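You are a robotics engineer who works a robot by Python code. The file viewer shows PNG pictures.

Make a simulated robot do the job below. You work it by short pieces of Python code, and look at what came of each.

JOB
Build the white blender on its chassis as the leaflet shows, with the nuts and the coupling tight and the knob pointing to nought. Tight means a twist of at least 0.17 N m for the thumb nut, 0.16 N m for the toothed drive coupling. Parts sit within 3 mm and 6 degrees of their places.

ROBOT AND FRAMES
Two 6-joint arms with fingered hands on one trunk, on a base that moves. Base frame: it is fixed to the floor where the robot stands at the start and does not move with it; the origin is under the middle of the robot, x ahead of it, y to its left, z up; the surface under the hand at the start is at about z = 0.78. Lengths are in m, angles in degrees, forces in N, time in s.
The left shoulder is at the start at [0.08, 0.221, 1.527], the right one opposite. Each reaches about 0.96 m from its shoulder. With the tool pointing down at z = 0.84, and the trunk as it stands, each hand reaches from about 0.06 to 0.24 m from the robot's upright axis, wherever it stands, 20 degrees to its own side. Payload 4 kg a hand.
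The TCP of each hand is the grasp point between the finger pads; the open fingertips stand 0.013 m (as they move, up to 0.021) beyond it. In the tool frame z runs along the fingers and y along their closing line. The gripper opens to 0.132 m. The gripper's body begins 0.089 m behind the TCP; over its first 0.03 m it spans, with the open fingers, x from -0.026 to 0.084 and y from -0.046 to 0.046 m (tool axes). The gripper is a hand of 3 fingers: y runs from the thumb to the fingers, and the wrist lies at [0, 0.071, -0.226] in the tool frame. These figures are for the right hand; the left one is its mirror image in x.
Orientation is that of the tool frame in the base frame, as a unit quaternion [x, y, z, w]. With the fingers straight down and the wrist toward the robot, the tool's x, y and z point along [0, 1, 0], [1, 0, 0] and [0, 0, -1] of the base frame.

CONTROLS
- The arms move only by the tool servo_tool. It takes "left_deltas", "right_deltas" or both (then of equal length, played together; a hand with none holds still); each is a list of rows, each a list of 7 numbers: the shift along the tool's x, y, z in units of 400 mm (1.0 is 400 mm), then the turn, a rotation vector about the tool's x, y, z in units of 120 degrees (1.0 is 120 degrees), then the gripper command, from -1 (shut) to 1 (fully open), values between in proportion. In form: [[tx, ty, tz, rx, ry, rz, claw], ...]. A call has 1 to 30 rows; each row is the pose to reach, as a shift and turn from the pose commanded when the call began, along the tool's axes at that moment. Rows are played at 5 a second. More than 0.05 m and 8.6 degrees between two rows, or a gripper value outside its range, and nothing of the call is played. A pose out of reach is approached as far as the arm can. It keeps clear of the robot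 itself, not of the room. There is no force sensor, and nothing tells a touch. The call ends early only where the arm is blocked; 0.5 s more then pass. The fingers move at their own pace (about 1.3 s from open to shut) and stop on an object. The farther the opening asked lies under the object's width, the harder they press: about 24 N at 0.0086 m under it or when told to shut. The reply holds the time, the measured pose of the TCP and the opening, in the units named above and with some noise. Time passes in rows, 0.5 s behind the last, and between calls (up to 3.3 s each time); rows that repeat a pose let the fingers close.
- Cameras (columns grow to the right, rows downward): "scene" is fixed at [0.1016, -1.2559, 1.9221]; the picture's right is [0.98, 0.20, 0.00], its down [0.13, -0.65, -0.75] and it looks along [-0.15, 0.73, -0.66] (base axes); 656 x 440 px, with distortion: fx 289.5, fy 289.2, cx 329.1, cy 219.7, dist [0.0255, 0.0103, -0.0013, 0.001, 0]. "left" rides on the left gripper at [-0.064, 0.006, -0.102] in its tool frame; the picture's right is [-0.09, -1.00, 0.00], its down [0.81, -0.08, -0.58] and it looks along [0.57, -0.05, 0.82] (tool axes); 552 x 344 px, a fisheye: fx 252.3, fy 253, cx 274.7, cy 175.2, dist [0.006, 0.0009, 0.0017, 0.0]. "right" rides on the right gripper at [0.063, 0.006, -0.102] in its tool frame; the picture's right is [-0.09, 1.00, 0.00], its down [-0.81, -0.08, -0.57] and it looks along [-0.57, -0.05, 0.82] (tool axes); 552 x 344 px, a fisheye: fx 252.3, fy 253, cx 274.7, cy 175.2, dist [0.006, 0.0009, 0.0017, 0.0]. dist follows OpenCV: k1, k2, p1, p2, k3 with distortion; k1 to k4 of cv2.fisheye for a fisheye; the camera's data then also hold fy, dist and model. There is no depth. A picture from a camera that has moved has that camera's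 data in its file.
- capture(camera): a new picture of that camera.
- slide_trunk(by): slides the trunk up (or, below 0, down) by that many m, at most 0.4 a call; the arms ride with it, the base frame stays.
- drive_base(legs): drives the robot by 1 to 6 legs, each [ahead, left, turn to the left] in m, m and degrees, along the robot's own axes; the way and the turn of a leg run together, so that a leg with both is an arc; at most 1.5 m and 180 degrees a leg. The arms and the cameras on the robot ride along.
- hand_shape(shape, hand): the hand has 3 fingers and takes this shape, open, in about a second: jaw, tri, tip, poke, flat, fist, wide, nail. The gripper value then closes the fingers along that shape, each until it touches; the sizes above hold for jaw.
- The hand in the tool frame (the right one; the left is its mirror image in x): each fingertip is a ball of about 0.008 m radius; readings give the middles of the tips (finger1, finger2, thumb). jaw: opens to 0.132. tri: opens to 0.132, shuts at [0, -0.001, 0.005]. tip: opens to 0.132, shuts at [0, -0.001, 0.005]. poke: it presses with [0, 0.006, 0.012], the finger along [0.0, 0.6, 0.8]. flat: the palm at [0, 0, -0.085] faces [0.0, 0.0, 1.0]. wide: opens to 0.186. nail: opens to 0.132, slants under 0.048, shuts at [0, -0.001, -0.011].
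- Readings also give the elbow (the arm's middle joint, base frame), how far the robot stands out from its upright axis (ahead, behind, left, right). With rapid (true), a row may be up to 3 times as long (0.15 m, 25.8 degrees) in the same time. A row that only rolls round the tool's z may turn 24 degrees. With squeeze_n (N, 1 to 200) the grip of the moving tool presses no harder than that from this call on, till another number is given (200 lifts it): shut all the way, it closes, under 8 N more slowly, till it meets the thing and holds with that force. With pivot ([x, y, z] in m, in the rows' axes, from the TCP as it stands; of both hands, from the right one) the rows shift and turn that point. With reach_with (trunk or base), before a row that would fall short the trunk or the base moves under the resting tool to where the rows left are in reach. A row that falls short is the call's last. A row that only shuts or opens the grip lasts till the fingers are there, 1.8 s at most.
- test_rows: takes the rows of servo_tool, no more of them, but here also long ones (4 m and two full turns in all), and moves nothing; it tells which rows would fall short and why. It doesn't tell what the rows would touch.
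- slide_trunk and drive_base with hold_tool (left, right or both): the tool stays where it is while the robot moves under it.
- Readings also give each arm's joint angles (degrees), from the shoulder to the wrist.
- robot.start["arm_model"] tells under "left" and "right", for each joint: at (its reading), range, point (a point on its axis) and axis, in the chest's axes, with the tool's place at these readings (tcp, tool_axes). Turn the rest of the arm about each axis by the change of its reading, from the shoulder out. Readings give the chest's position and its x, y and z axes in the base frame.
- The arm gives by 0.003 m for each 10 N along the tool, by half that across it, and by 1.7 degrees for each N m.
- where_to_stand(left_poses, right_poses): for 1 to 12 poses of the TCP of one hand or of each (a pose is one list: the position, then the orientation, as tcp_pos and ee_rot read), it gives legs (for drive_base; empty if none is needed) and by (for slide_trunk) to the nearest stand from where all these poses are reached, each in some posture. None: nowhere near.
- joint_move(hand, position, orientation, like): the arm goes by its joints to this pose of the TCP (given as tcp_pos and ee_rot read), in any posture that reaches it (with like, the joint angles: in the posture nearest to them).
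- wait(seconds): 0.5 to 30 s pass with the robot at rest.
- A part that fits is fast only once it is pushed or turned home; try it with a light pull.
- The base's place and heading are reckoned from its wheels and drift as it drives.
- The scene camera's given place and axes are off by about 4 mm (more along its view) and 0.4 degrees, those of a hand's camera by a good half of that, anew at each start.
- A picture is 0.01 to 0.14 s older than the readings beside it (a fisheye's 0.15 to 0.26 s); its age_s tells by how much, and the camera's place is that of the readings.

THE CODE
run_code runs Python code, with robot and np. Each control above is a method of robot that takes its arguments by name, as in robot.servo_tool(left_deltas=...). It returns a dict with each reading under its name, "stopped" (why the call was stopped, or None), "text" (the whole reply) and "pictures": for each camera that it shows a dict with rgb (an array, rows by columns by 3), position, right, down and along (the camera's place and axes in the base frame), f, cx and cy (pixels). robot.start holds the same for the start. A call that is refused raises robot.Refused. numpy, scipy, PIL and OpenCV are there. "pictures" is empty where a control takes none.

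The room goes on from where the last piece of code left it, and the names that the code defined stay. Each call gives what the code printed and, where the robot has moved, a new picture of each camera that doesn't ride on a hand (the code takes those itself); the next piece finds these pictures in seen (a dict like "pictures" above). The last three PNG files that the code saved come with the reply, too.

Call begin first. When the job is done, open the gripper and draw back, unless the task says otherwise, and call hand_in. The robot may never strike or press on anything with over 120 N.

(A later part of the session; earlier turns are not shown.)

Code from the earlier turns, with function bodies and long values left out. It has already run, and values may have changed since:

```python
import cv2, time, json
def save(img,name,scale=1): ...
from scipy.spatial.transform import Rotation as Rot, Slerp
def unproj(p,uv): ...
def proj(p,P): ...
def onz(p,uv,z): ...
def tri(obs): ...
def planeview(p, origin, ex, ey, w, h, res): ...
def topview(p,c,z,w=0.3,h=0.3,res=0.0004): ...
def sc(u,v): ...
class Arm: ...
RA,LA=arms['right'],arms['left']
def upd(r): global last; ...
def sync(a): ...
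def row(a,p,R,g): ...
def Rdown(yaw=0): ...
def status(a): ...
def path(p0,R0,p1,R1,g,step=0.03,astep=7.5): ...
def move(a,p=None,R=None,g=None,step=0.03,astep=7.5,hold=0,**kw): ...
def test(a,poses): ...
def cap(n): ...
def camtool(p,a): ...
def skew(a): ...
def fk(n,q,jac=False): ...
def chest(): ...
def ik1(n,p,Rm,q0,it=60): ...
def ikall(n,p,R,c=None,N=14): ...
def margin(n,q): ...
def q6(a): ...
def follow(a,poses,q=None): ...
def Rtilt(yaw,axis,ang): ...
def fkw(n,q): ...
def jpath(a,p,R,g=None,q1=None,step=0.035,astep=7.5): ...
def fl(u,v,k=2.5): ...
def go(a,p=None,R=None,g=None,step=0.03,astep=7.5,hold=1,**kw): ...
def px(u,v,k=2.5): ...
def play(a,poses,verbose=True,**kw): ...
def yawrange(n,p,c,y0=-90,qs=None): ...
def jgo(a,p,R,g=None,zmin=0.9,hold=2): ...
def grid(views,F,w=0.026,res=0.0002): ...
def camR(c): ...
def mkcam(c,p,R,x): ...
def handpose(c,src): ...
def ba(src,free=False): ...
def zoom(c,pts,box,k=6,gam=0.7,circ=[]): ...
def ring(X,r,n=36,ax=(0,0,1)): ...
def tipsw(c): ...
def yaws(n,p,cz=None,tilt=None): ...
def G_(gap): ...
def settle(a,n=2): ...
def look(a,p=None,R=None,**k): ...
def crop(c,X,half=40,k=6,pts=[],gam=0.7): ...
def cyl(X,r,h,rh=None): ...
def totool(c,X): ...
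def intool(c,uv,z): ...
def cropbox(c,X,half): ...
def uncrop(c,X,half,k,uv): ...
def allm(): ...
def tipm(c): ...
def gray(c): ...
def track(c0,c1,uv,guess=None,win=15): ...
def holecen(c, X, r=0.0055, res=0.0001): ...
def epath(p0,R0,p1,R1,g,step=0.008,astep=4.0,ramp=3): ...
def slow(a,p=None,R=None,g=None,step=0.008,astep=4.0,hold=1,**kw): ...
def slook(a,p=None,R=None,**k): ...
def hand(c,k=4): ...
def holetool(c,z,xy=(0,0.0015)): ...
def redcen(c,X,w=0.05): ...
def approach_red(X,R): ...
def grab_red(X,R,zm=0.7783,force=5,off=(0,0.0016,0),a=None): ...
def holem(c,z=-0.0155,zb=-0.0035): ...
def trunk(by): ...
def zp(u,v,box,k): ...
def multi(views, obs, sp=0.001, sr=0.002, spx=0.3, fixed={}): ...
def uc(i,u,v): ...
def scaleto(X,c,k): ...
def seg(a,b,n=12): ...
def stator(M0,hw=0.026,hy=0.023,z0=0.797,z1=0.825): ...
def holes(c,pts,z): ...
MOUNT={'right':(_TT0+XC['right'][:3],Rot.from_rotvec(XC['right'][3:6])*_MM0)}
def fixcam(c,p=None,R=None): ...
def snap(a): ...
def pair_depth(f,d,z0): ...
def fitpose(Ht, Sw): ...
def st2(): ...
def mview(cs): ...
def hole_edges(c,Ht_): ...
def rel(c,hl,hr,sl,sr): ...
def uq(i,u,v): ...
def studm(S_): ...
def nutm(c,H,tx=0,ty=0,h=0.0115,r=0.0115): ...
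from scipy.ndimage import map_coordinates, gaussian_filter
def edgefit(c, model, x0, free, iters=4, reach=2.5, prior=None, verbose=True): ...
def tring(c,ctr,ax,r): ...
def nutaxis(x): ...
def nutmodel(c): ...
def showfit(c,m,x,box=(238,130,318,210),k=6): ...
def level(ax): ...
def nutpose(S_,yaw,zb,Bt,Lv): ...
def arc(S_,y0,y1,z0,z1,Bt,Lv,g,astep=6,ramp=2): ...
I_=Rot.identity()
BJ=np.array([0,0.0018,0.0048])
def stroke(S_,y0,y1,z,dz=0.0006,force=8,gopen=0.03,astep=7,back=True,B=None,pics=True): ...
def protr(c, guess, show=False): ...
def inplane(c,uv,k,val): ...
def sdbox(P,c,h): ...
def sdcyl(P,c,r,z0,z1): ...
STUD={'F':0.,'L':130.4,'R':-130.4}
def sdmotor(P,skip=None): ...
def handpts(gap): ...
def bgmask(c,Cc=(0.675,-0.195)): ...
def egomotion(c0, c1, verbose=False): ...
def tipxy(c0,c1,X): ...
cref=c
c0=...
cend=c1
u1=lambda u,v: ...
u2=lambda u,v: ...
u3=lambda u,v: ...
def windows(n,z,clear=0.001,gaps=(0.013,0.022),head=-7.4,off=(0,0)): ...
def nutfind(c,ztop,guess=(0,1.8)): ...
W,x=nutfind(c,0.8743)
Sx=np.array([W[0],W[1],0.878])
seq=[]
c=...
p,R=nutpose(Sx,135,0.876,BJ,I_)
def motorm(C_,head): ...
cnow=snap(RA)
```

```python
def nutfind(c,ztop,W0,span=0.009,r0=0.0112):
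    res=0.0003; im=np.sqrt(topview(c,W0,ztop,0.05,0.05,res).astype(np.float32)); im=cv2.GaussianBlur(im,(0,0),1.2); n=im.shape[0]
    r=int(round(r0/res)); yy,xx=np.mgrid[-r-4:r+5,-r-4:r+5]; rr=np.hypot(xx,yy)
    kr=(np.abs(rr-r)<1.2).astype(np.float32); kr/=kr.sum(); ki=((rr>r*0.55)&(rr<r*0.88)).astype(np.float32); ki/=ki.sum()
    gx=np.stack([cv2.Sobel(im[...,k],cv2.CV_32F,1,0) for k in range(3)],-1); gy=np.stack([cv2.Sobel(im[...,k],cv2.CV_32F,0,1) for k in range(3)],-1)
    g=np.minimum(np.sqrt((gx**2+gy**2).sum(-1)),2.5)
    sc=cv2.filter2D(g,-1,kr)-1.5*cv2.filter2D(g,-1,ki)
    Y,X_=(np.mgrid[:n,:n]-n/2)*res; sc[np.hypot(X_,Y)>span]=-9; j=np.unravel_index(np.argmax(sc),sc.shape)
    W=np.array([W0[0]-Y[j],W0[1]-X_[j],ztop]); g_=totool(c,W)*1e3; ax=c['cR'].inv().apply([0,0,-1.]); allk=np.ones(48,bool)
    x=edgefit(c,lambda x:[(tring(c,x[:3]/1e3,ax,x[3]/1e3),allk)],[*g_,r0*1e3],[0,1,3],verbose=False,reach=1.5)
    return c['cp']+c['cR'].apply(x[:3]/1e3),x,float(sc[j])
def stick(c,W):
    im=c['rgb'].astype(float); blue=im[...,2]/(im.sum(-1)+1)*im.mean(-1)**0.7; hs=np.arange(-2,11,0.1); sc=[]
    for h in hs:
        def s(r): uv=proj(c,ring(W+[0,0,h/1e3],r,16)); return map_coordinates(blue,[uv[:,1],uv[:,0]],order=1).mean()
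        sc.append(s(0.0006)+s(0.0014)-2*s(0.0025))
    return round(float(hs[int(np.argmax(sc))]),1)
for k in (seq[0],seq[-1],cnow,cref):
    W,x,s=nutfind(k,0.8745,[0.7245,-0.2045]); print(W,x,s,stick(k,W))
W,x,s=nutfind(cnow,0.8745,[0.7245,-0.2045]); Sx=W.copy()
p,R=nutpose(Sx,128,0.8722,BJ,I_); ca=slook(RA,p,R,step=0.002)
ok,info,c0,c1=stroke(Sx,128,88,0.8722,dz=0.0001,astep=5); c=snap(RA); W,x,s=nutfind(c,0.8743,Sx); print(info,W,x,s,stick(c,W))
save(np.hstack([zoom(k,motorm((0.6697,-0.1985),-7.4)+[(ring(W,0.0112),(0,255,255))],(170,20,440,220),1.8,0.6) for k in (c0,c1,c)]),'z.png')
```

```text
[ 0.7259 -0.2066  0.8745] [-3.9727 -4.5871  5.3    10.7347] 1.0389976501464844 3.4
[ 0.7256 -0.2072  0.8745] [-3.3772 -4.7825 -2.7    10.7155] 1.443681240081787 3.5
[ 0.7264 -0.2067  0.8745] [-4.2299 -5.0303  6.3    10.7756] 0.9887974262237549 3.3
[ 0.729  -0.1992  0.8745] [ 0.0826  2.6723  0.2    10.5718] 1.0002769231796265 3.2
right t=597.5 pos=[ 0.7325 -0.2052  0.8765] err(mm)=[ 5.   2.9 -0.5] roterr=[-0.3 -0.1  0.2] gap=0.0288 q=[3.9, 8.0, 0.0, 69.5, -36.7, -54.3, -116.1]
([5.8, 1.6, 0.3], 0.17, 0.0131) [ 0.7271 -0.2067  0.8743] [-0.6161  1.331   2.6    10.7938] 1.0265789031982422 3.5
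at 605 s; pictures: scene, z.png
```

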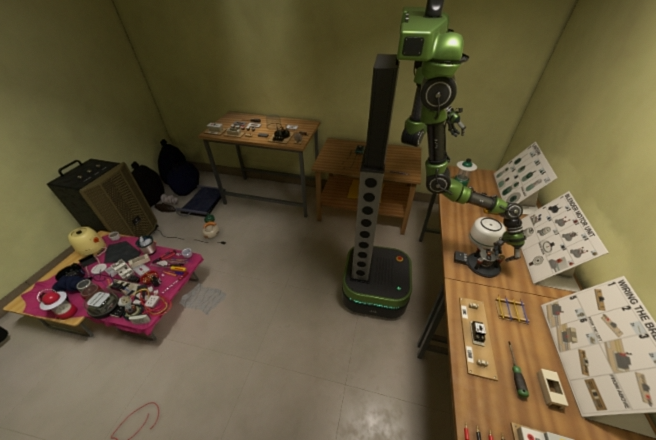

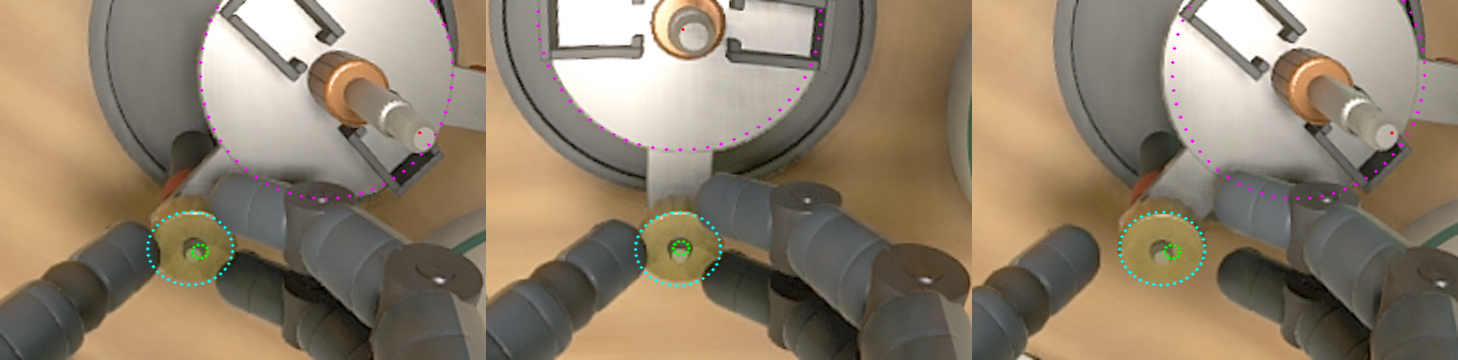

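```python
def corrected(cr,c):
    e,n=egomotion(cr,c); return fixcam(c,c['cp']+e[:3]/1e3,Rot.from_rotvec(np.radians(e[3:]))*c['cR']),e
TIP=onz(c0,zp(425,137,(170,20),1.8),0.909); print(TIP)
for k in (ca,c):
    kk,e=corrected(c0,k); print(e,tipxy(c0,kk,TIP),tipxy(c0,kk,np.array([*Sx[:2],0.877])))
g0=gray(c0); g1=gray(c)
save(zoom({'rgb':np.dstack([g0,g1,g1])},[],(20,0,532,344),2.5,0.6),'d.png')
```

```text
[ 0.6696 -0.197   0.909 ]
[-0.09  0.54  0.99  0.06  0.1   0.03] [0.1 0.2] [0.3 0.1]
[-1.1   0.36 -0.14  0.39  0.07 -1.72] [0.  0.1] [ 0.  -0.1]
at 605 s; pictures: d.png
```

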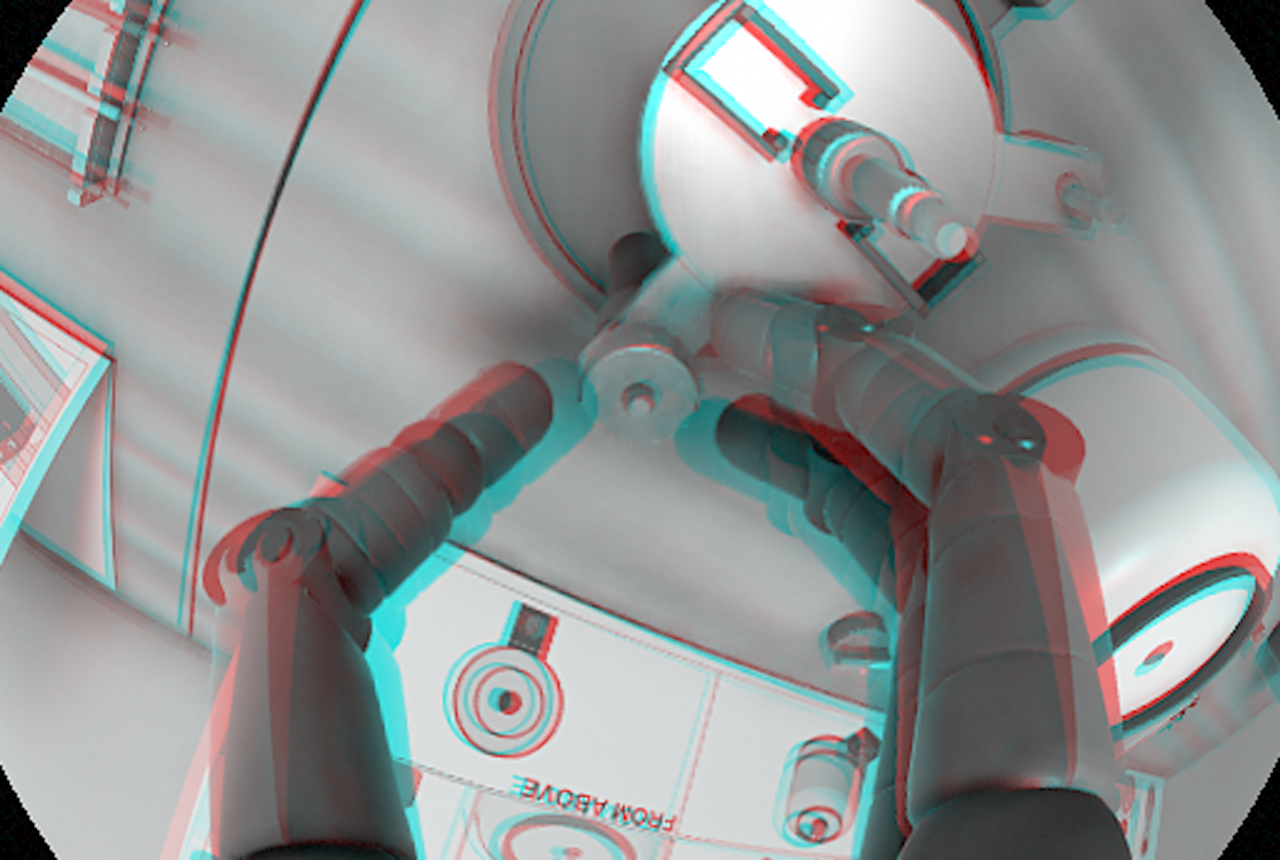

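```python
def stroke(S_,y0,y1,z,force=4,gopen=0.028,astep=7,up=0.0015):
    p,R=nutpose(S_,y0,z,BJ,I_)
    ok=play(RA,[(p,R,-1)]*2,squeeze_n=force,verbose=False)
    ps=arc(S_,y0,y1,z,z,BJ,I_,-1,astep=astep); ok=ok and play(RA,ps+[ps[-1]]*3,verbose=False)
    info=(np.round((RA.mp-RA.p)*1e3,1).tolist(),RA.gap); c1=snap(RA)
    ok=ok and play(RA,[(RA.p,RA.R,G_(gopen))]*2,verbose=False)
    if ok:
        ps=arc(S_,y1,y0,z+up,z+up,BJ,I_,G_(gopen),astep=8); ps+=[(p,R,G_(gopen))]*4; ok=play(RA,ps,verbose=False)
    return ok,info,c1,snap(RA)
class Nut: pass
def rundown(N,n,force=4,y1=None,hmax=99,z=None):
    for i in range(n):
        zz=z or max(0.878-N.h/1e3-0.0035,0.8712)
        ok,info,c1,c=stroke(N.S,N.y0,N.y1 if y1 is None else y1,zz,force=force)
        kk,e=corrected(N.ref,c); tp=tipxy(N.ref,kk,N.tip)
        W,x,s=nutfind(c,0.878-N.h/1e3,N.S,span=0.004); h=stick(c,W); N.h=max(N.h,min(h,N.h+0.6)); N.c=c; N.c1=c1
        key=N.y1 if y1 is None else y1
        if key not in N.ends: N.ends[key]=c1
        lag=egomotion(N.ends[key],c1)[0]
        print(info,'z',round(zz,4),'h',h,'nut',np.round(x[:2],1),'lag',lag[5],'dz',lag[2],'shaft',tp)
        N.S=N.S+0.5*(np.r_[(W-N.S)[:2],0])
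        if not ok or np.abs(tp).max()>1.5 or N.h>=hmax: break
N=Nut(); N.S=Sx.copy(); N.y0=128; N.y1=25; N.h=3.5; N.ends={}
settle(RA); N.ref=snap(RA); N.tip=onz(N.ref,track(c,N.ref,[zp(1384-972,136,(170,20),1.8)])[0],0.909); print(N.tip)
rundown(N,10,hmax=6.3)
save(np.hstack([zoom(k,[],(225,105,335,215),5,0.6) for k in (N.c1,N.c)]),'z.png')
```

```text
[ 0.6704 -0.1977  0.909 ]
([5.2, 2.3, 0.1], 0.0146) z 0.8712 h 3.9 nut [1.3 1.9] lag 0.0 dz 0.0 shaft [0.2 0. ]
([4.7, 2.0, 0.1], 0.0131) z 0.8712 h 4.2 nut [-0.9  1.9] lag -0.1 dz 0.42 shaft [-0.2 -0.6]
([6.2, 2.5, 0.3], 0.015) z 0.8712 h 3.5 nut [0.1 2.2] lag 0.03 dz 0.22 shaft [ 0.1 -0. ]
([4.8, 1.9, 0.6], 0.014) z 0.8712 h 4.4 nut [-0.9  1.4] lag 0.04 dz 0.06 shaft [-0.1 -0.5]
([4.4, 2.8, 0.0], 0.0121) z 0.8712 h 4.2 nut [-0.5  0.3] lag 0.17 dz -0.51 shaft [ 1.3 -0.3]
([4.6, 2.7, 1.6], 0.0177) z 0.8712 h 4.5 nut [0.2 1.6] lag 0.16 dz 0.12 shaft [ 1.3 -0.6]
([2.8, 3.6, -1.3], 0.0121) z 0.8712 h 4.4 nut [-0.2  1. ] lag 0.17 dz -0.51 shaft [ 2.7 -0.4]
at 679 s; pictures: scene, z.png
```

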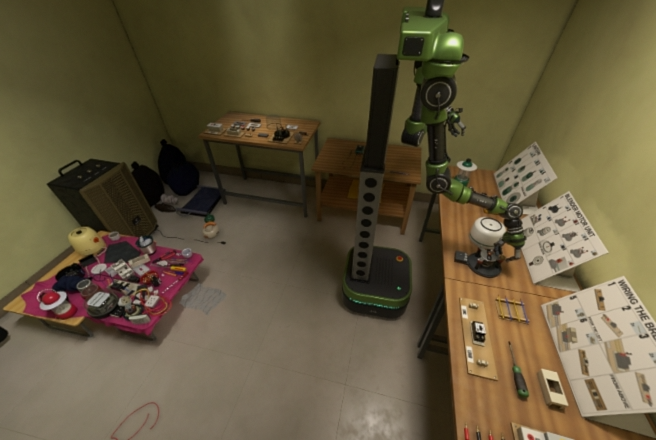

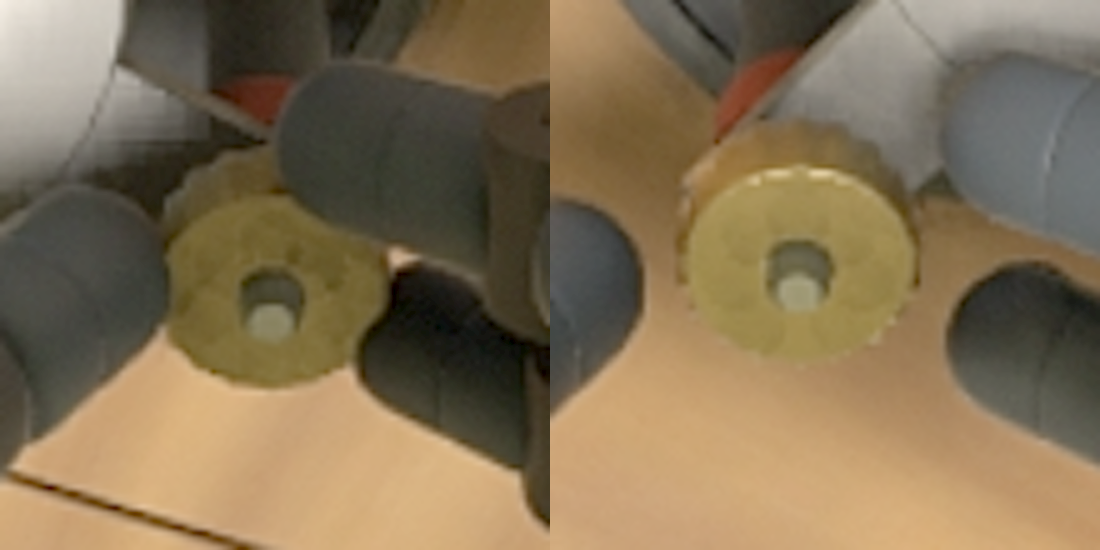

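```python
def tighten(S_,ys,z,force,tip,gopen=0.026,stop=0.50,B=None,maxmove=3.0):
    B=BJ if B is None else B
    def at(y,g,n=4):
        p,R=nutpose(S_,y,z,B,I_); ps=epath(RA.p,RA.R,p,R,g,0.003,3.0,2); play(RA,ps+[ps[-1]]*n,verbose=False); return snap(RA)
    dry=[at(y,G_(gopen)) for y in ys]
    ps=arc(S_,ys[-1],ys[0]+3,z,z,B,I_,G_(gopen),astep=6); play(RA,ps,verbose=False)
    at(ys[0],G_(gopen),2)
    play(RA,[(RA.p,RA.R,-1)]*3,squeeze_n=force,verbose=False); pics=[]
    for y,d in zip(ys,dry):
        c=at(y,-1); kk,e=corrected(d,c); pics.append(c)
        mv=tipxy(d,kk,tip) if tip is not None else 0
        print('yaw',y,'lag',e[5],'=> %.2f Nm'%(e[5]/1.7),'ego',e[:5],'shaft',mv,'gap',RA.gap)
        if e[5]>stop or np.abs(mv).max()>maxmove: break
    play(RA,[(RA.p,RA.R,G_(gopen))]*5,verbose=False); c2=snap(RA); e=egomotion(c2,c)[0]; print('spring back',e[5],'=> %.2f Nm'%(e[5]/1.7))
    return dry,pics,c2
kk,e=corrected(N.ref,N.c); tipn=N.tip+np.r_[tipxy(N.ref,kk,N.tip)/1e3,0]
ps=arc(N.S,128,80,0.8725,0.8725,BJ,I_,G_(0.028)); play(RA,ps)
dry,pics,c2=tighten(N.S,[76,70,64,58,52,46,40],0.8700,11,tipn)
save(np.hstack([zoom(k,[(tipn,(255,0,0))],(150,0,370,215),2.2,0.6) for k in (dry[len(pics)-1],pics[-1],c2)]),'z.png')
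```

```text
right t=681.0 pos=[ 0.7316 -0.2069  0.8767] err(mm)=[ 4.5  2.2 -0.6] roterr=[-0.4 -0.3  0.1] gap=0.0285 q=[2.1, 17.8, 0.0, 56.2, -40.3, -82.5, -73.2]
yaw 76 lag -0.09 => -0.05 Nm ego [-0.76  0.59  0.11  0.46 -0.24] shaft [-0.2  0. ] gap 0.0147
yaw 70 lag -0.05 => -0.03 Nm ego [ 0.14  0.14 -0.39  0.4   0.55] shaft [ 0. -0.] gap 0.0148
yaw 64 lag 0.16 => 0.09 Nm ego [ 0.02  0.41  0.04 -0.03  0.04] shaft [-0.1 -0.1] gap 0.0141
yaw 58 lag 0.05 => 0.03 Nm ego [-0.41  0.16 -0.62  0.12  0.  ] shaft [-0.1 -0.4] gap 0.0148
yaw 52 lag 0.15 => 0.09 Nm ego [-0.41  0.34 -0.34  0.18  0.03] shaft [ 0.2 -0.3] gap 0.0147
yaw 46 lag 0.12 => 0.07 Nm ego [-0.54  0.48 -0.28  0.25  0.26] shaft [ 0.2 -0.3] gap 0.0138
yaw 40 lag 0.13 => 0.08 Nm ego [-0.16  0.78 -0.54 -0.03 -0.19] shaft [ 0.4 -0.7] gap 0.0138
spring back 0.22 => 0.13 Nm
at 710 s; pictures: scene, z.png
```

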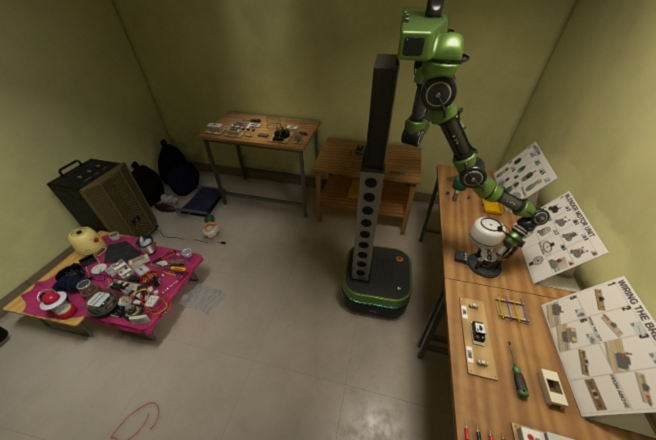

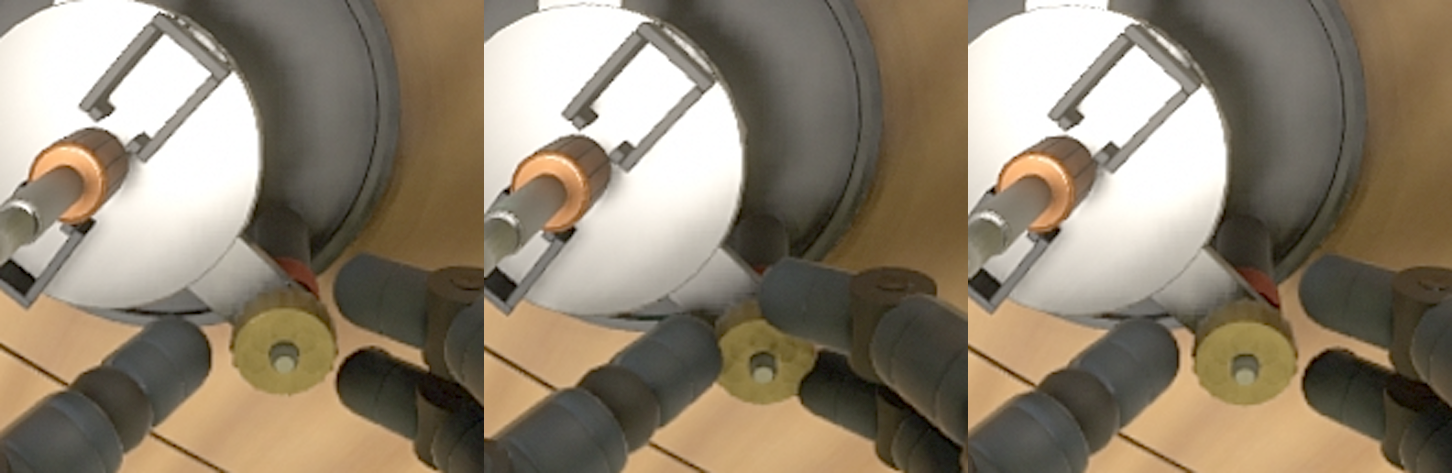

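```python
def tighten(S_,ys,z,force,tip,gopen=0.026,stop=0.60,B=None,maxmove=3.0,dry=None):
    B=BJ if B is None else B
    def at(y,g,n=4):
        p,R=nutpose(S_,y,z,B,I_); ps=epath(RA.p,RA.R,p,R,g,0.003,4.0,2); play(RA,ps+[ps[-1]]*n,verbose=False); return snap(RA)
    def back():
        y=np.degrees(np.arctan2(*RA.R.apply([0,1,0])[[1,0]])); y+=360*round((ys[0]-y)/360)
        play(RA,arc(S_,y,ys[0]+3*np.sign(ys[0]-ys[1]),z+0.0015,z+0.0015,B,I_,G_(gopen),astep=6),verbose=False)
    if dry is None:
        back(); dry=[at(y,G_(gopen)) for y in ys]
    back(); at(ys[0],G_(gopen),2)
    play(RA,[(RA.p,RA.R,-1)]*3,squeeze_n=force,verbose=False); pics=[]; mv0=None
    for y,d in zip(ys,dry):
        c=at(y,-1); kk,e=corrected(d,c); pics.append(c)
        mv=tipxy(d,kk,tip) if tip is not None else np.zeros(2)
        if mv0 is None: mv0=mv
        print('yaw',y,'lag',e[5],'ego',e[:5],'shaft',mv,'gap',RA.gap,'tips',np.round(RA.tips[:,:2]*1e3).astype(int).tolist())
        if abs(e[5])>stop or np.abs(mv-mv0).max()>maxmove: break
    play(RA,[(RA.p,RA.R,G_(gopen))]*5,verbose=False); c2=snap(RA); e=egomotion(c2,c)[0]; print('spring back',e[5],'=> %.2f Nm'%(e[5]/1.7))
    return dry,pics,c2
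W,x,s=nutfind(c2,0.8736,N.S,span=0.004); print(W,x,N.S,stick(c2,W))
N.S=(N.S+W)/2
dry,pics,c2=tighten(N.S,[120,110,100,90,80,70,60,50],0.8708,20,tipn)
save(np.hstack([zoom(k,[],(215,105,345,215),2.7,0.6) for k in (pics[0],pics[len(pics)//2],pics[-1],c2)]),'z.png')
```

```text
[ 0.7293 -0.2106  0.8736] [-3.7215  1.1403  1.2    10.8459] [ 0.7274 -0.2073  0.8745] 4.2
yaw 120 lag -0.12 ego [-0.77 -1.11 -0.6   0.19  0.02] shaft [-0.2 -0.3] gap 0.0177 tips [[12, 12], [-13, 11], [1, -17]]
yaw 110 lag 0.04 ego [-0.52 -1.21 -0.04  0.16  0.02] shaft [-0.   0.2] gap 0.0169 tips [[12, 12], [-13, 11], [0, -16]]
yaw 100 lag 0.05 ego [ 0.39 -1.14 -0.18 -0.05 -0.03] shaft [0.2 0.2] gap 0.0172 tips [[12, 11], [-12, 14], [0, -16]]
yaw 90 lag -0.04 ego [ 0.62  0.97  3.65 -0.21 -0.15] shaft [0.6 0.3] gap 0.0157 tips [[13, 9], [-12, 10], [-1, -12]]
yaw 80 lag 0.07 ego [ 0.86  0.67  2.67  0.   -0.31] shaft [0.8 0.2] gap 0.0158 tips [[13, 9], [-12, 10], [-1, -12]]
yaw 70 lag 0.12 ego [ 1.28  0.09  3.29 -0.   -0.23] shaft [ 0.5 -0.2] gap 0.0159 tips [[13, 9], [-12, 10], [-1, -12]]
yaw 60 lag 0.79 ego [ 2.78  0.03  3.03 -0.19 -0.2 ] shaft [ 0.8 -0.3] gap 0.0164 tips [[13, 9], [-12, 10], [-1, -12]]
spring back 0.52 => 0.31 Nm
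at 746 s; pictures: scene, z.png
```

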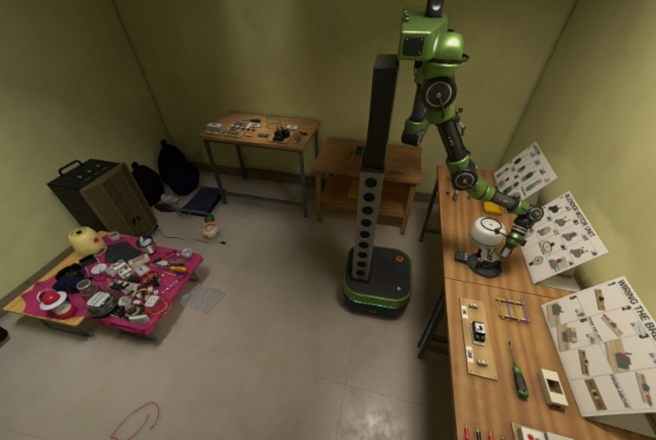

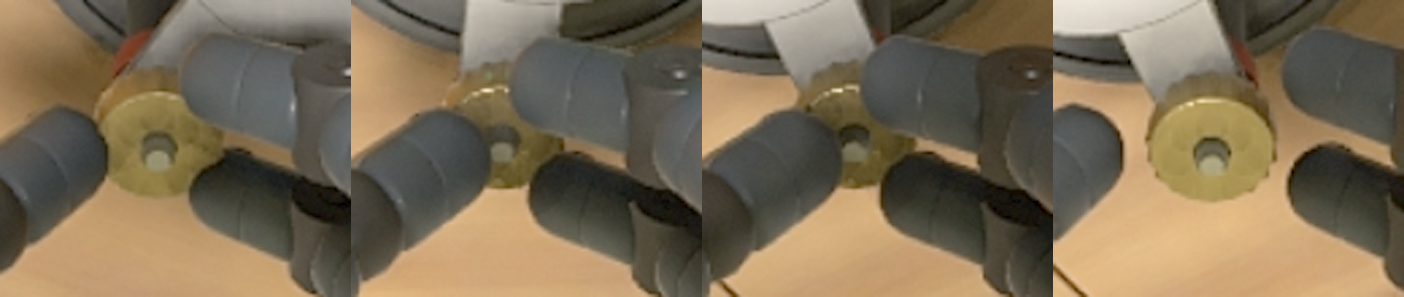

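```python
def probe(pf,zs):
    seq=[]
    for zb in zs:
        p,R=pf(zb); ps=epath(RA.p,RA.R,p,R,RA.g,0.0015,4,2); play(RA,ps+[ps[-1]]*3,verbose=False); c=snap(RA); seq.append(c); e=egomotion(seq[0],c)[0]
        print(round(zb,4),'meas err',np.round((RA.mp-RA.p)*1e3,1),'ego dz',e[2],'tips z',RA.tips[:,2])
        if e[2]>2.0: break
    return seq
p,R=nutpose(N.S,60,0.89,BJ,I_); slow(RA,p,R,step=0.004)
p,R=nutpose(N.S,128,0.89,BJ,I_); go(RA,p,R,g=G_(0.03))
p,R=nutpose(N.S,128,0.876,BJ,I_); c=slook(RA,p,R,step=0.003); W,x,s=nutfind(c,0.8736,N.S,span=0.005); print(W,x); N.S=W.copy()
print('plate'); sq=probe(lambda z:nutpose(N.S,128,z,BJ,I_),np.arange(0.873,0.862,-0.0015))
p,R=nutpose(N.S,128,0.89,BJ,I_); slow(RA,p,R,step=0.004)
BT=np.array([0,-0.0235+0.0105,0.0048])
p,R=nutpose(N.S,128,0.889,BT,I_); slow(RA,p,R,step=0.004)
print('nut top (thumb)'); sq2=probe(lambda z:nutpose(N.S,128,z,BT,I_),np.arange(0.886,0.872,-0.0015))
slow(RA,RA.p+[0,0,0.015],step=0.004)
save(np.hstack([zoom(k,[],(205,95,355,225),4,0.6) for k in (sq[-1],sq2[-1])]),'z.png')
```

```text
right t=747.8 pos=[ 0.7318 -0.2112  0.8954] err(mm)=[ 4.3 -0.7  0.6] roterr=[-0.2 -0.3  0.1] gap=0.0264 q=[3.3, 21.3, 0.0, 54.1, -35.3, -94.7, -59.8]
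right t=750.3 pos=[ 0.7352 -0.2081  0.8954] err(mm)=[5.7 2.3 0.6] roterr=[-0.4 -0.  -0.1] gap=0.0306 q=[4.4, 7.7, 0.0, 73.2, -35.0, -56.8, -118.9]
right t=752.2 pos=[ 0.7334 -0.2081  0.8801] err(mm)=[ 3.9  2.3 -0.7] roterr=[-0.3  0.  -0.2] gap=0.0306 q=[4.4, 8.2, 0.0, 69.9, -36.1, -54.6, -116.8]
[ 0.7286 -0.2119  0.8736] [ 1.6229 -0.656   7.2    10.8046]
plate
0.873 meas err [ 4.   1.9 -0.7] ego dz 0.0 tips z [0.0049 0.0046 0.0041]
0.8715 meas err [ 5.   1.  -0.2] ego dz -0.2 tips z [0.0049 0.0046 0.0041]
0.87 meas err [ 4.4  1.4 -0. ] ego dz -0.02 tips z [0.0049 0.0046 0.0041]
0.8685 meas err [ 5.5 -0.1  2. ] ego dz 0.25 tips z [0.0049 0.0046 0.0041]
0.867 meas err [2.9 1.  1.2] ego dz 0.6 tips z [0.0049 0.0046 0.0041]
0.8655 meas err [4.8 2.1 0.8] ego dz 1.25 tips z [0.0049 0.0046 0.0041]
0.864 meas err [4.8 2.2 2.5] ego dz 2.57 tips z [0.0049 0.0046 0.0041]
right t=763.0 pos=[ 0.7333 -0.2116  0.8947] err(mm)=[ 3.6  1.7 -0.1] roterr=[-0.3  0.1 -0.1] gap=0.0301 q=[4.9, 7.6, 0.0, 73.2, -34.9, -56.4, -119.3]
right t=764.5 pos=[ 0.7251 -0.2003  0.8938] err(mm)=[4.5 1.4 0. ] roterr=[-0.3  0.1 -0.1] gap=0.0301 q=[3.3, 6.0, 0.0, 75.0, -35.4, -57.5, -117.9]
nut top (thumb)
0.886 meas err [4.8 1.6 0.2] ego dz 0.0 tips z [0.0049 0.0046 0.0041]
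0.8845 meas err [ 3.9  1.2 -0.6] ego dz 0.02 tips z [0.0049 0.0046 0.0041]
0.883 meas err [ 3.6  2.5 -0.9] ego dz -0.05 tips z [0.0049 0.0046 0.0041]
0.8815 meas err [ 5.2 -0.2  0.6] ego dz 0.35 tips z [0.0049 0.0046 0.0041]
0.88 meas err [4.6 1.8 0.2] ego dz -0.49 tips z [0.0049 0.0046 0.0041]
0.8785 meas err [4.5 1.8 1.3] ego dz 0.46 tips z [0.0049 0.0046 0.0041]
0.877 meas err [4.8 1.6 3. ] ego dz 2.39 tips z [0.0049 0.0046 0.0041]
right t=774.2 pos=[ 0.7257 -0.2004  0.8977] err(mm)=[5.1 1.3 0.9] roterr=[-0.4 -0.  -0.1] gap=0.0306 q=[3.3, 5.8, 0.0, 75.7, -35.2, -57.9, -118.2]
at 774 s; pictures: scene, z.png
```

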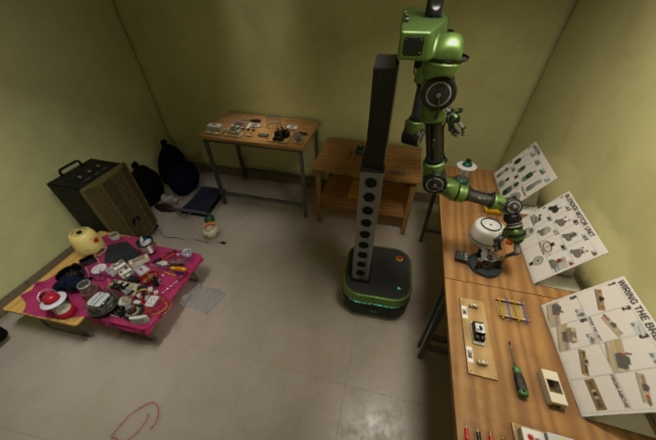

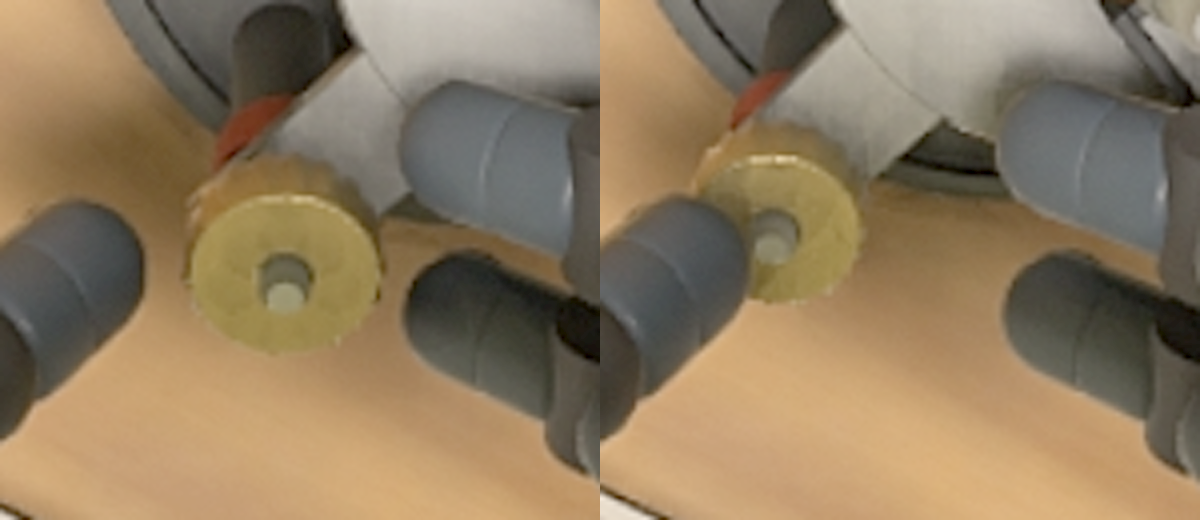

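```python
def viewpose(X,az,dist,zc,tilt):
    d=np.array([np.cos(np.radians(az)),np.sin(np.radians(az)),0]); R=Rdown(az-90)*Rot.from_euler('y',-tilt,degrees=True)
    Pc=np.array([X[0],X[1],zc])+d*dist; return Pc-R.apply(MOUNT['right'][0]),R
for az in (-80,-100,-115,-125):
  for tilt in (25,45,65):
    p,R=viewpose(N.S,az,0.16,0.885,tilt); print(az,tilt,p,R.apply([0,0,1]),[np.round(q) for q in ikall('right',p,R,N=8) if q[4]<0])
```

```text
-80 25 [ 0.7467 -0.2721  0.8208] [-0.0734  0.4162 -0.9063] []
-80 45 [ 0.7439 -0.2563  0.858 ] [-0.1228  0.6964 -0.7071] []
-80 65 [ 0.7435 -0.254   0.8985] [-0.1574  0.8925 -0.4226] []
-100 25 [ 0.725  -0.2747  0.8208] [ 0.0734  0.4162 -0.9063] [array([ 33.,  21.,  36.,  59., -39., 125.])]
-100 45 [ 0.7278 -0.2588  0.858 ] [ 0.1228  0.6964 -0.7071] []
-100 65 [ 0.7282 -0.2565  0.8985] [ 0.1574  0.8925 -0.4226] []
-115 25 [ 0.7089 -0.2716  0.8208] [ 0.1786  0.383  -0.9063] [array([ 32.,  11.,  51.,  50., -31., 146.])]
-115 45 [ 0.7156 -0.257   0.858 ] [ 0.2988  0.6409 -0.7071] []
-115 65 [ 0.7166 -0.2549  0.8985] [ 0.383   0.8214 -0.4226] [array([ 44.,  23.,  25.,  91., -60., 126.])]
-125 25 [ 0.6988 -0.2673  0.8208] [ 0.2424  0.3462 -0.9063] [array([ 30.,   6.,  58.,  39., -25., 164.])]
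-125 45 [ 0.708  -0.2541  0.858 ] [ 0.4056  0.5792 -0.7071] [array([ 38.,   6.,  56.,  71., -37., 143.])]
-125 65 [ 0.7094 -0.2522  0.8985] [ 0.5198  0.7424 -0.4226] []
at 774 s; pictures: none, as the robot has not moved
```

```python
p,R=nutpose(N.S,110,0.888,BJ,I_); slow(RA,p,R,step=0.004)
p,R=nutpose(N.S,80,0.872,BJ,I_); c=slook(RA,p,R,step=0.003); W,x,s=nutfind(c,0.8736,N.S,span=0.004); print(W,x,stick(c,W)); N.S=(N.S+W)/2
def shafttip(c,guess):
    X=np.array([guess[0],guess[1],0.909]); g_=totool(c,X)*1e3; ax=c['cR'].inv().apply([0,0,-1.])
    return X
tipn=np.array([0.6725,-0.1995,0.909])
dry,pics,c2=tighten(N.S,[80,73,66,59,52,45,38],0.8680,14,tipn)
save(np.hstack([zoom(k,[],(215,105,345,215),2.7,0.6) for k in (pics[0],pics[len(pics)//2],pics[-1],c2)]),'z.png')
```

```text
right t=776.1 pos=[ 0.7335 -0.2116  0.8924] err(mm)=[ 4.3  2.  -0.4] roterr=[-0.1 -0.1  0. ] gap=0.0306 q=[3.4, 10.6, 0.0, 68.9, -40.1, -67.0, -101.0]
right t=778.8 pos=[ 0.7328 -0.212   0.8767] err(mm)=[ 4.5  1.7 -0.1] roterr=[-0.4 -0.1 -0.2] gap=0.0306 q=[2.7, 18.5, 0.0, 55.0, -40.3, -82.1, -73.4]
[ 0.7297 -0.211   0.8736] [-0.8993  2.8861  3.2    10.8794] 4.0
yaw 80 lag -0.12 ego [-0.46  0.22 -0.29  0.23 -0.04] shaft [-0.2 -0. ] gap 0.013 tips [[12, 14], [-13, 14], [0, -15]]
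yaw 73 lag -0.17 ego [-1.14  0.42 -0.28  0.35 -0.13] shaft [-0.4  0.3] gap 0.0134 tips [[12, 14], [-13, 14], [0, -15]]
yaw 66 lag 0.1 ego [-0.22  0.56 -0.37  0.48 -0.  ] shaft [0.  0.1] gap 0.0133 tips [[12, 14], [-13, 14], [0, -15]]
yaw 59 lag 0.68 ego [-0.2  -0.19 -0.35 -0.13  0.12] shaft [-0.1 -0. ] gap 0.0133 tips [[12, 12], [-11, 16], [0, -15]]
spring back 0.36 => 0.21 Nm
at 802 s; pictures: scene, z.png
```

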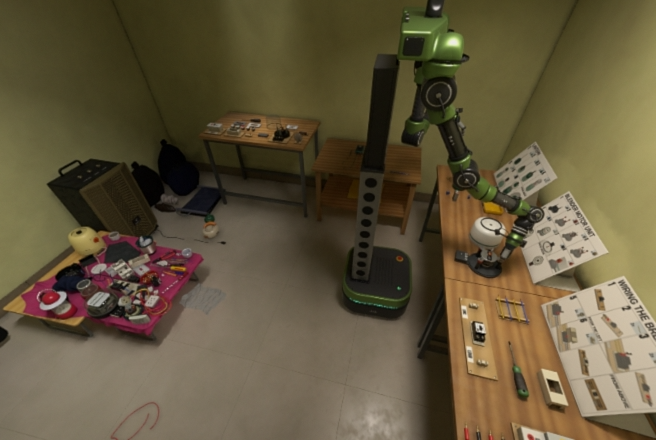

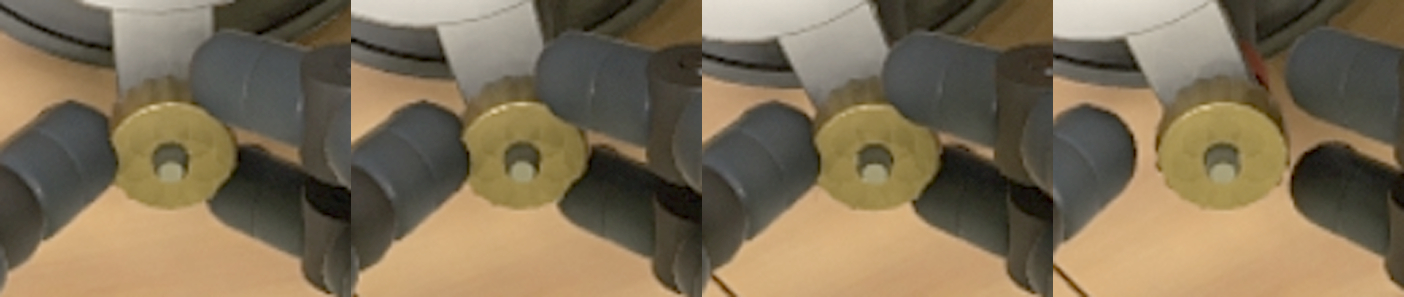

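```python
cbefore=c2
dry,pics,c2=tighten(N.S,[80,73,66,59,52,45,38],0.8680,14,tipn,stop=0.8,dry=dry)
W,x,s=nutfind(c2,0.8736,N.S,span=0.004); print(W,stick(c2,W))
def nutpatch(c,S_,z=0.8736):
    W,x,s=nutfind(c,z,S_,span=0.004); return (255*(topview(c,W,z,0.034,0.034,0.0001)/255.)**0.6).astype(np.uint8)
save(np.hstack([nutpatch(k,N.S) for k in (dry[3],cbefore,dry[len(pics)-1],c2)]),'z.png')
```

```text
yaw 80 lag -0.3 ego [ 0.06 -0.43 -0.57  0.15 -0.02] shaft [-0.1 -0.2] gap 0.0149 tips [[12, 15], [-12, 15], [1, -15]]
yaw 73 lag -0.21 ego [-0.44  0.38 -0.36  0.21 -0.06] shaft [-0.   0.5] gap 0.015 tips [[12, 14], [-12, 15], [1, -15]]
yaw 66 lag 0.11 ego [ 0.02 -0.24 -0.67  0.34 -0.12] shaft [-0.  -0.1] gap 0.015 tips [[12, 14], [-12, 15], [1, -15]]
yaw 59 lag 0.67 ego [ 0.33 -0.54 -0.48 -0.08  0.09] shaft [0.1 0. ] gap 0.0145 tips [[12, 13], [-12, 15], [1, -15]]
yaw 52 lag 0.32 ego [-0.51  0.04 -0.38 -0.02  0.09] shaft [0.  0.1] gap 0.0145 tips [[12, 13], [-12, 17], [0, -15]]
yaw 45 lag 0.23 ego [-1.03  1.06 -0.55  0.09  0.04] shaft [ 0.3 -0. ] gap 0.0143 tips [[13, 11], [-12, 17], [0, -15]]
yaw 38 lag -0.03 ego [-1.49  0.98 -0.84  0.2   0.09] shaft [ 0.9 -0.1] gap 0.0139 tips [[13, 11], [-12, 17], [0, -16]]
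spring back 0.15 => 0.09 Nm
[ 0.7301 -0.2115  0.8736] 4.4
at 819 s; pictures: scene, z.png
```

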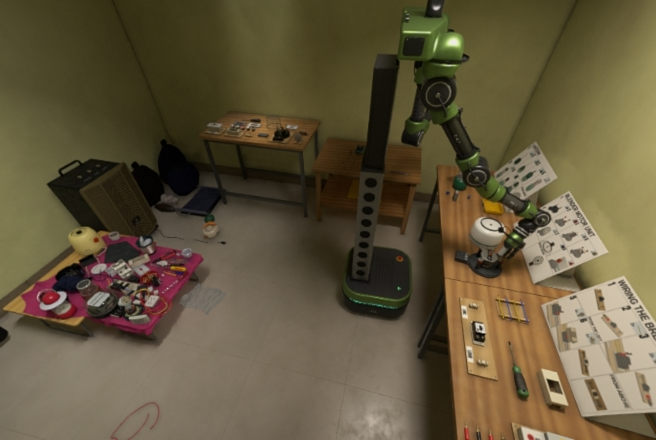

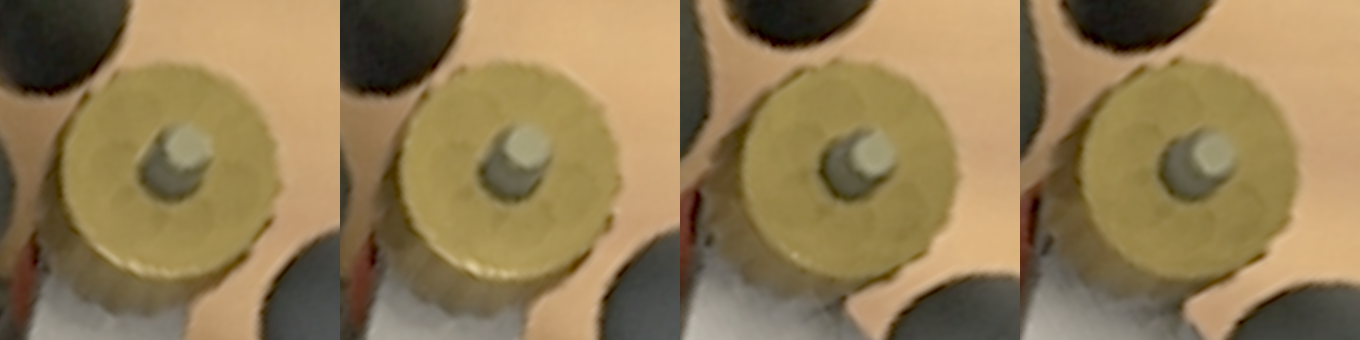

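```python
def unwrap(c,S_,z=0.8736,span=0.004):
    W,x,s=nutfind(c,z,S_,span=span); az=np.degrees(np.arctan2(*(c['position']-W)[[1,0]]))
    return W,az
def strip(c,W,a0,a1,z0=-0.0125,z1=0.001,r=0.0117):
    a=np.radians(np.arange(a0,a1,0.25)); zz=np.arange(z1,z0,-0.0002)
    P=np.stack([np.broadcast_to(W[0]+r*np.cos(a),(len(zz),len(a))),np.broadcast_to(W[1]+r*np.sin(a),(len(zz),len(a))),np.broadcast_to(W[2]+zz[:,None],(len(zz),len(a)))],-1)
    m=proj(c,P).astype(np.float32); im=cv2.remap(c['rgb'],m[...,0],m[...,1],cv2.INTER_CUBIC).astype(float)
    im=(255*np.clip(im/np.percentile(im,99),0,1)**0.8).astype(np.uint8); im[:3,::80]=255; im[-1]=0
    return im
rows=[]
for k in pics+[c2]:
    W,az=unwrap(k,N.S); rows.append(strip(k,W,70,230))
rows2=[]
for k in dry+[cbefore]:
    W,az=unwrap(k,N.S); rows2.append(strip(k,W,70,230))
save(np.hstack([np.vstack(rows),np.vstack(rows2)]),'z.png',1.1)
```

```text
at 819 s; pictures: z.png
```

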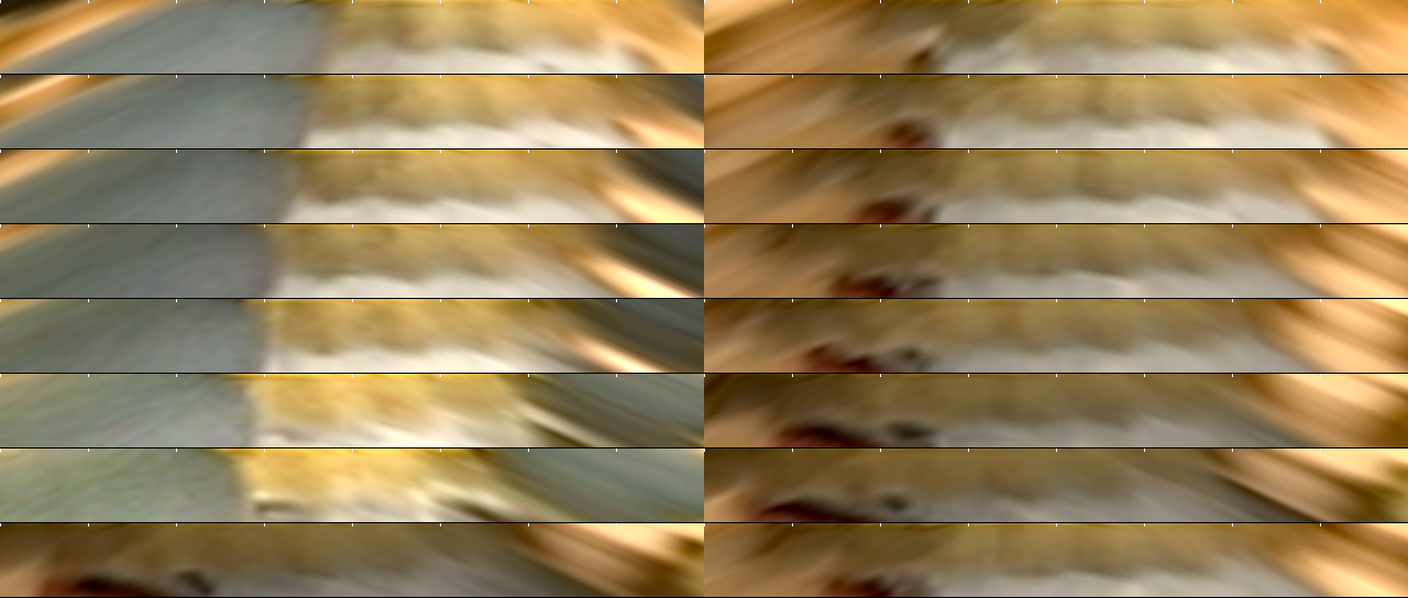

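```python
def phase(c,W,n=18,half=38,zb=-0.0098):
    # phase of the knurl, from the scalloped lower edge facing the camera
    az=np.degrees(np.arctan2(*(c['position']-W)[[1,0]])); a=np.radians(np.arange(az-half,az+half,0.5)); im=np.sqrt(c['rgb'].astype(float)); s=0
    for z in np.arange(zb-0.002,zb+0.0021,0.0005):
        uv=proj(c,np.c_[W[0]+0.0117*np.cos(a),W[1]+0.0117*np.sin(a),np.full(len(a),W[2]+z)])
        s=s+map_coordinates(im[...,2],[uv[:,1],uv[:,0]],order=3)
    s=s-np.polyval(np.polyfit(a-a.mean(),s,2),a-a.mean()); w=np.hanning(len(a)); F_=(w*s*np.exp(1j*n*a)).sum()
    return round(float(np.degrees(np.angle(F_))/n%(360/n)),1),round(float(abs(F_)/w.sum()),2)
print([phase(k,unwrap(k,N.S)[0]) for k in dry]); print(phase(cbefore,unwrap(cbefore,N.S)[0]),phase(c2,unwrap(c2,N.S)[0]))
def power(N,y0,y1,z,force,n=1,gopen=0.026,astep=3,ztop=0.8736):
    out=[]
    for i in range(n):
        y=np.degrees(np.arctan2(*RA.R.apply([0,1,0])[[1,0]])); y+=360*round((y0-y)/360)
        p,R=nutpose(N.S,y0,z,BJ,I_)
        ps=(arc(N.S,y,y0,z+0.002,z+0.002,BJ,I_,G_(gopen),astep=5) if abs(y-y0)>1 else [])+[(p,R,G_(gopen))]*4; play(RA,ps,verbose=False)
        a=snap(RA); W,x,s=nutfind(a,ztop,N.S,span=0.004); ph=phase(a,W)
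        play(RA,[(p,R,-1)]*3,squeeze_n=force,verbose=False); t0=np.round(RA.tips*1e3,1)
        ps=arc(N.S,y0,y1,z,z,BJ,I_,-1,astep=astep); play(RA,ps+[ps[-1]]*3,verbose=False); b=snap(RA); t1=np.round(RA.tips*1e3,1); gap=RA.gap
        play(RA,[(RA.p,RA.R,G_(gopen))]*5,verbose=False); d=snap(RA); e=egomotion(d,b)[0]
        print('phase before',ph,'nut',W[:2],'h',stick(a,W),'spring',e,'tips y',t0[:,1],t1[:,1],'gap',gap)
        N.S=N.S+0.5*np.r_[(W-N.S)[:2],0]; out.append((a,b,d))
    return out
o=power(N,82,40,0.8673,200,n=3)
save(np.hstack([zoom(k[1],[],(215,105,345,215),3,0.6) for k in o]),'z.png')
```

```text
[(16.8, 0.23), (15.6, 0.3), (13.4, 0.86), (13.5, 0.49), (10.4, 0.85), (8.5, 1.92), (4.3, 0.97)]
(12.3, 0.71) (6.1, 2.07)
phase before (14.2, 0.43) nut [ 0.7298 -0.2116] h 4.3 spring [ 1.52  0.26 -2.2  -0.14 -0.06 -0.03] tips y [ 11.7  14.1 -13.1] [-4.  18.3 -1.2] gap 0.0096
phase before (10.0, 0.2) nut [ 0.735  -0.2116] h 4.5 spring [-0.37 -0.05 -0.02  0.03 -0.    0.16] tips y [ -2.7  19.6 -10.7] [-7.1 20.2 -9.9] gap 0.0097
phase before (2.4, 0.24) nut [ 0.7362 -0.2113] h 4.5 spring [-0.44 -0.18 -4.6  -0.6   0.59 -0.06] tips y [ 13.7  17.3 -13.4] [-5.8 18.8 -2.4] gap 0.0085
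at 850 s; pictures: scene, z.png
```

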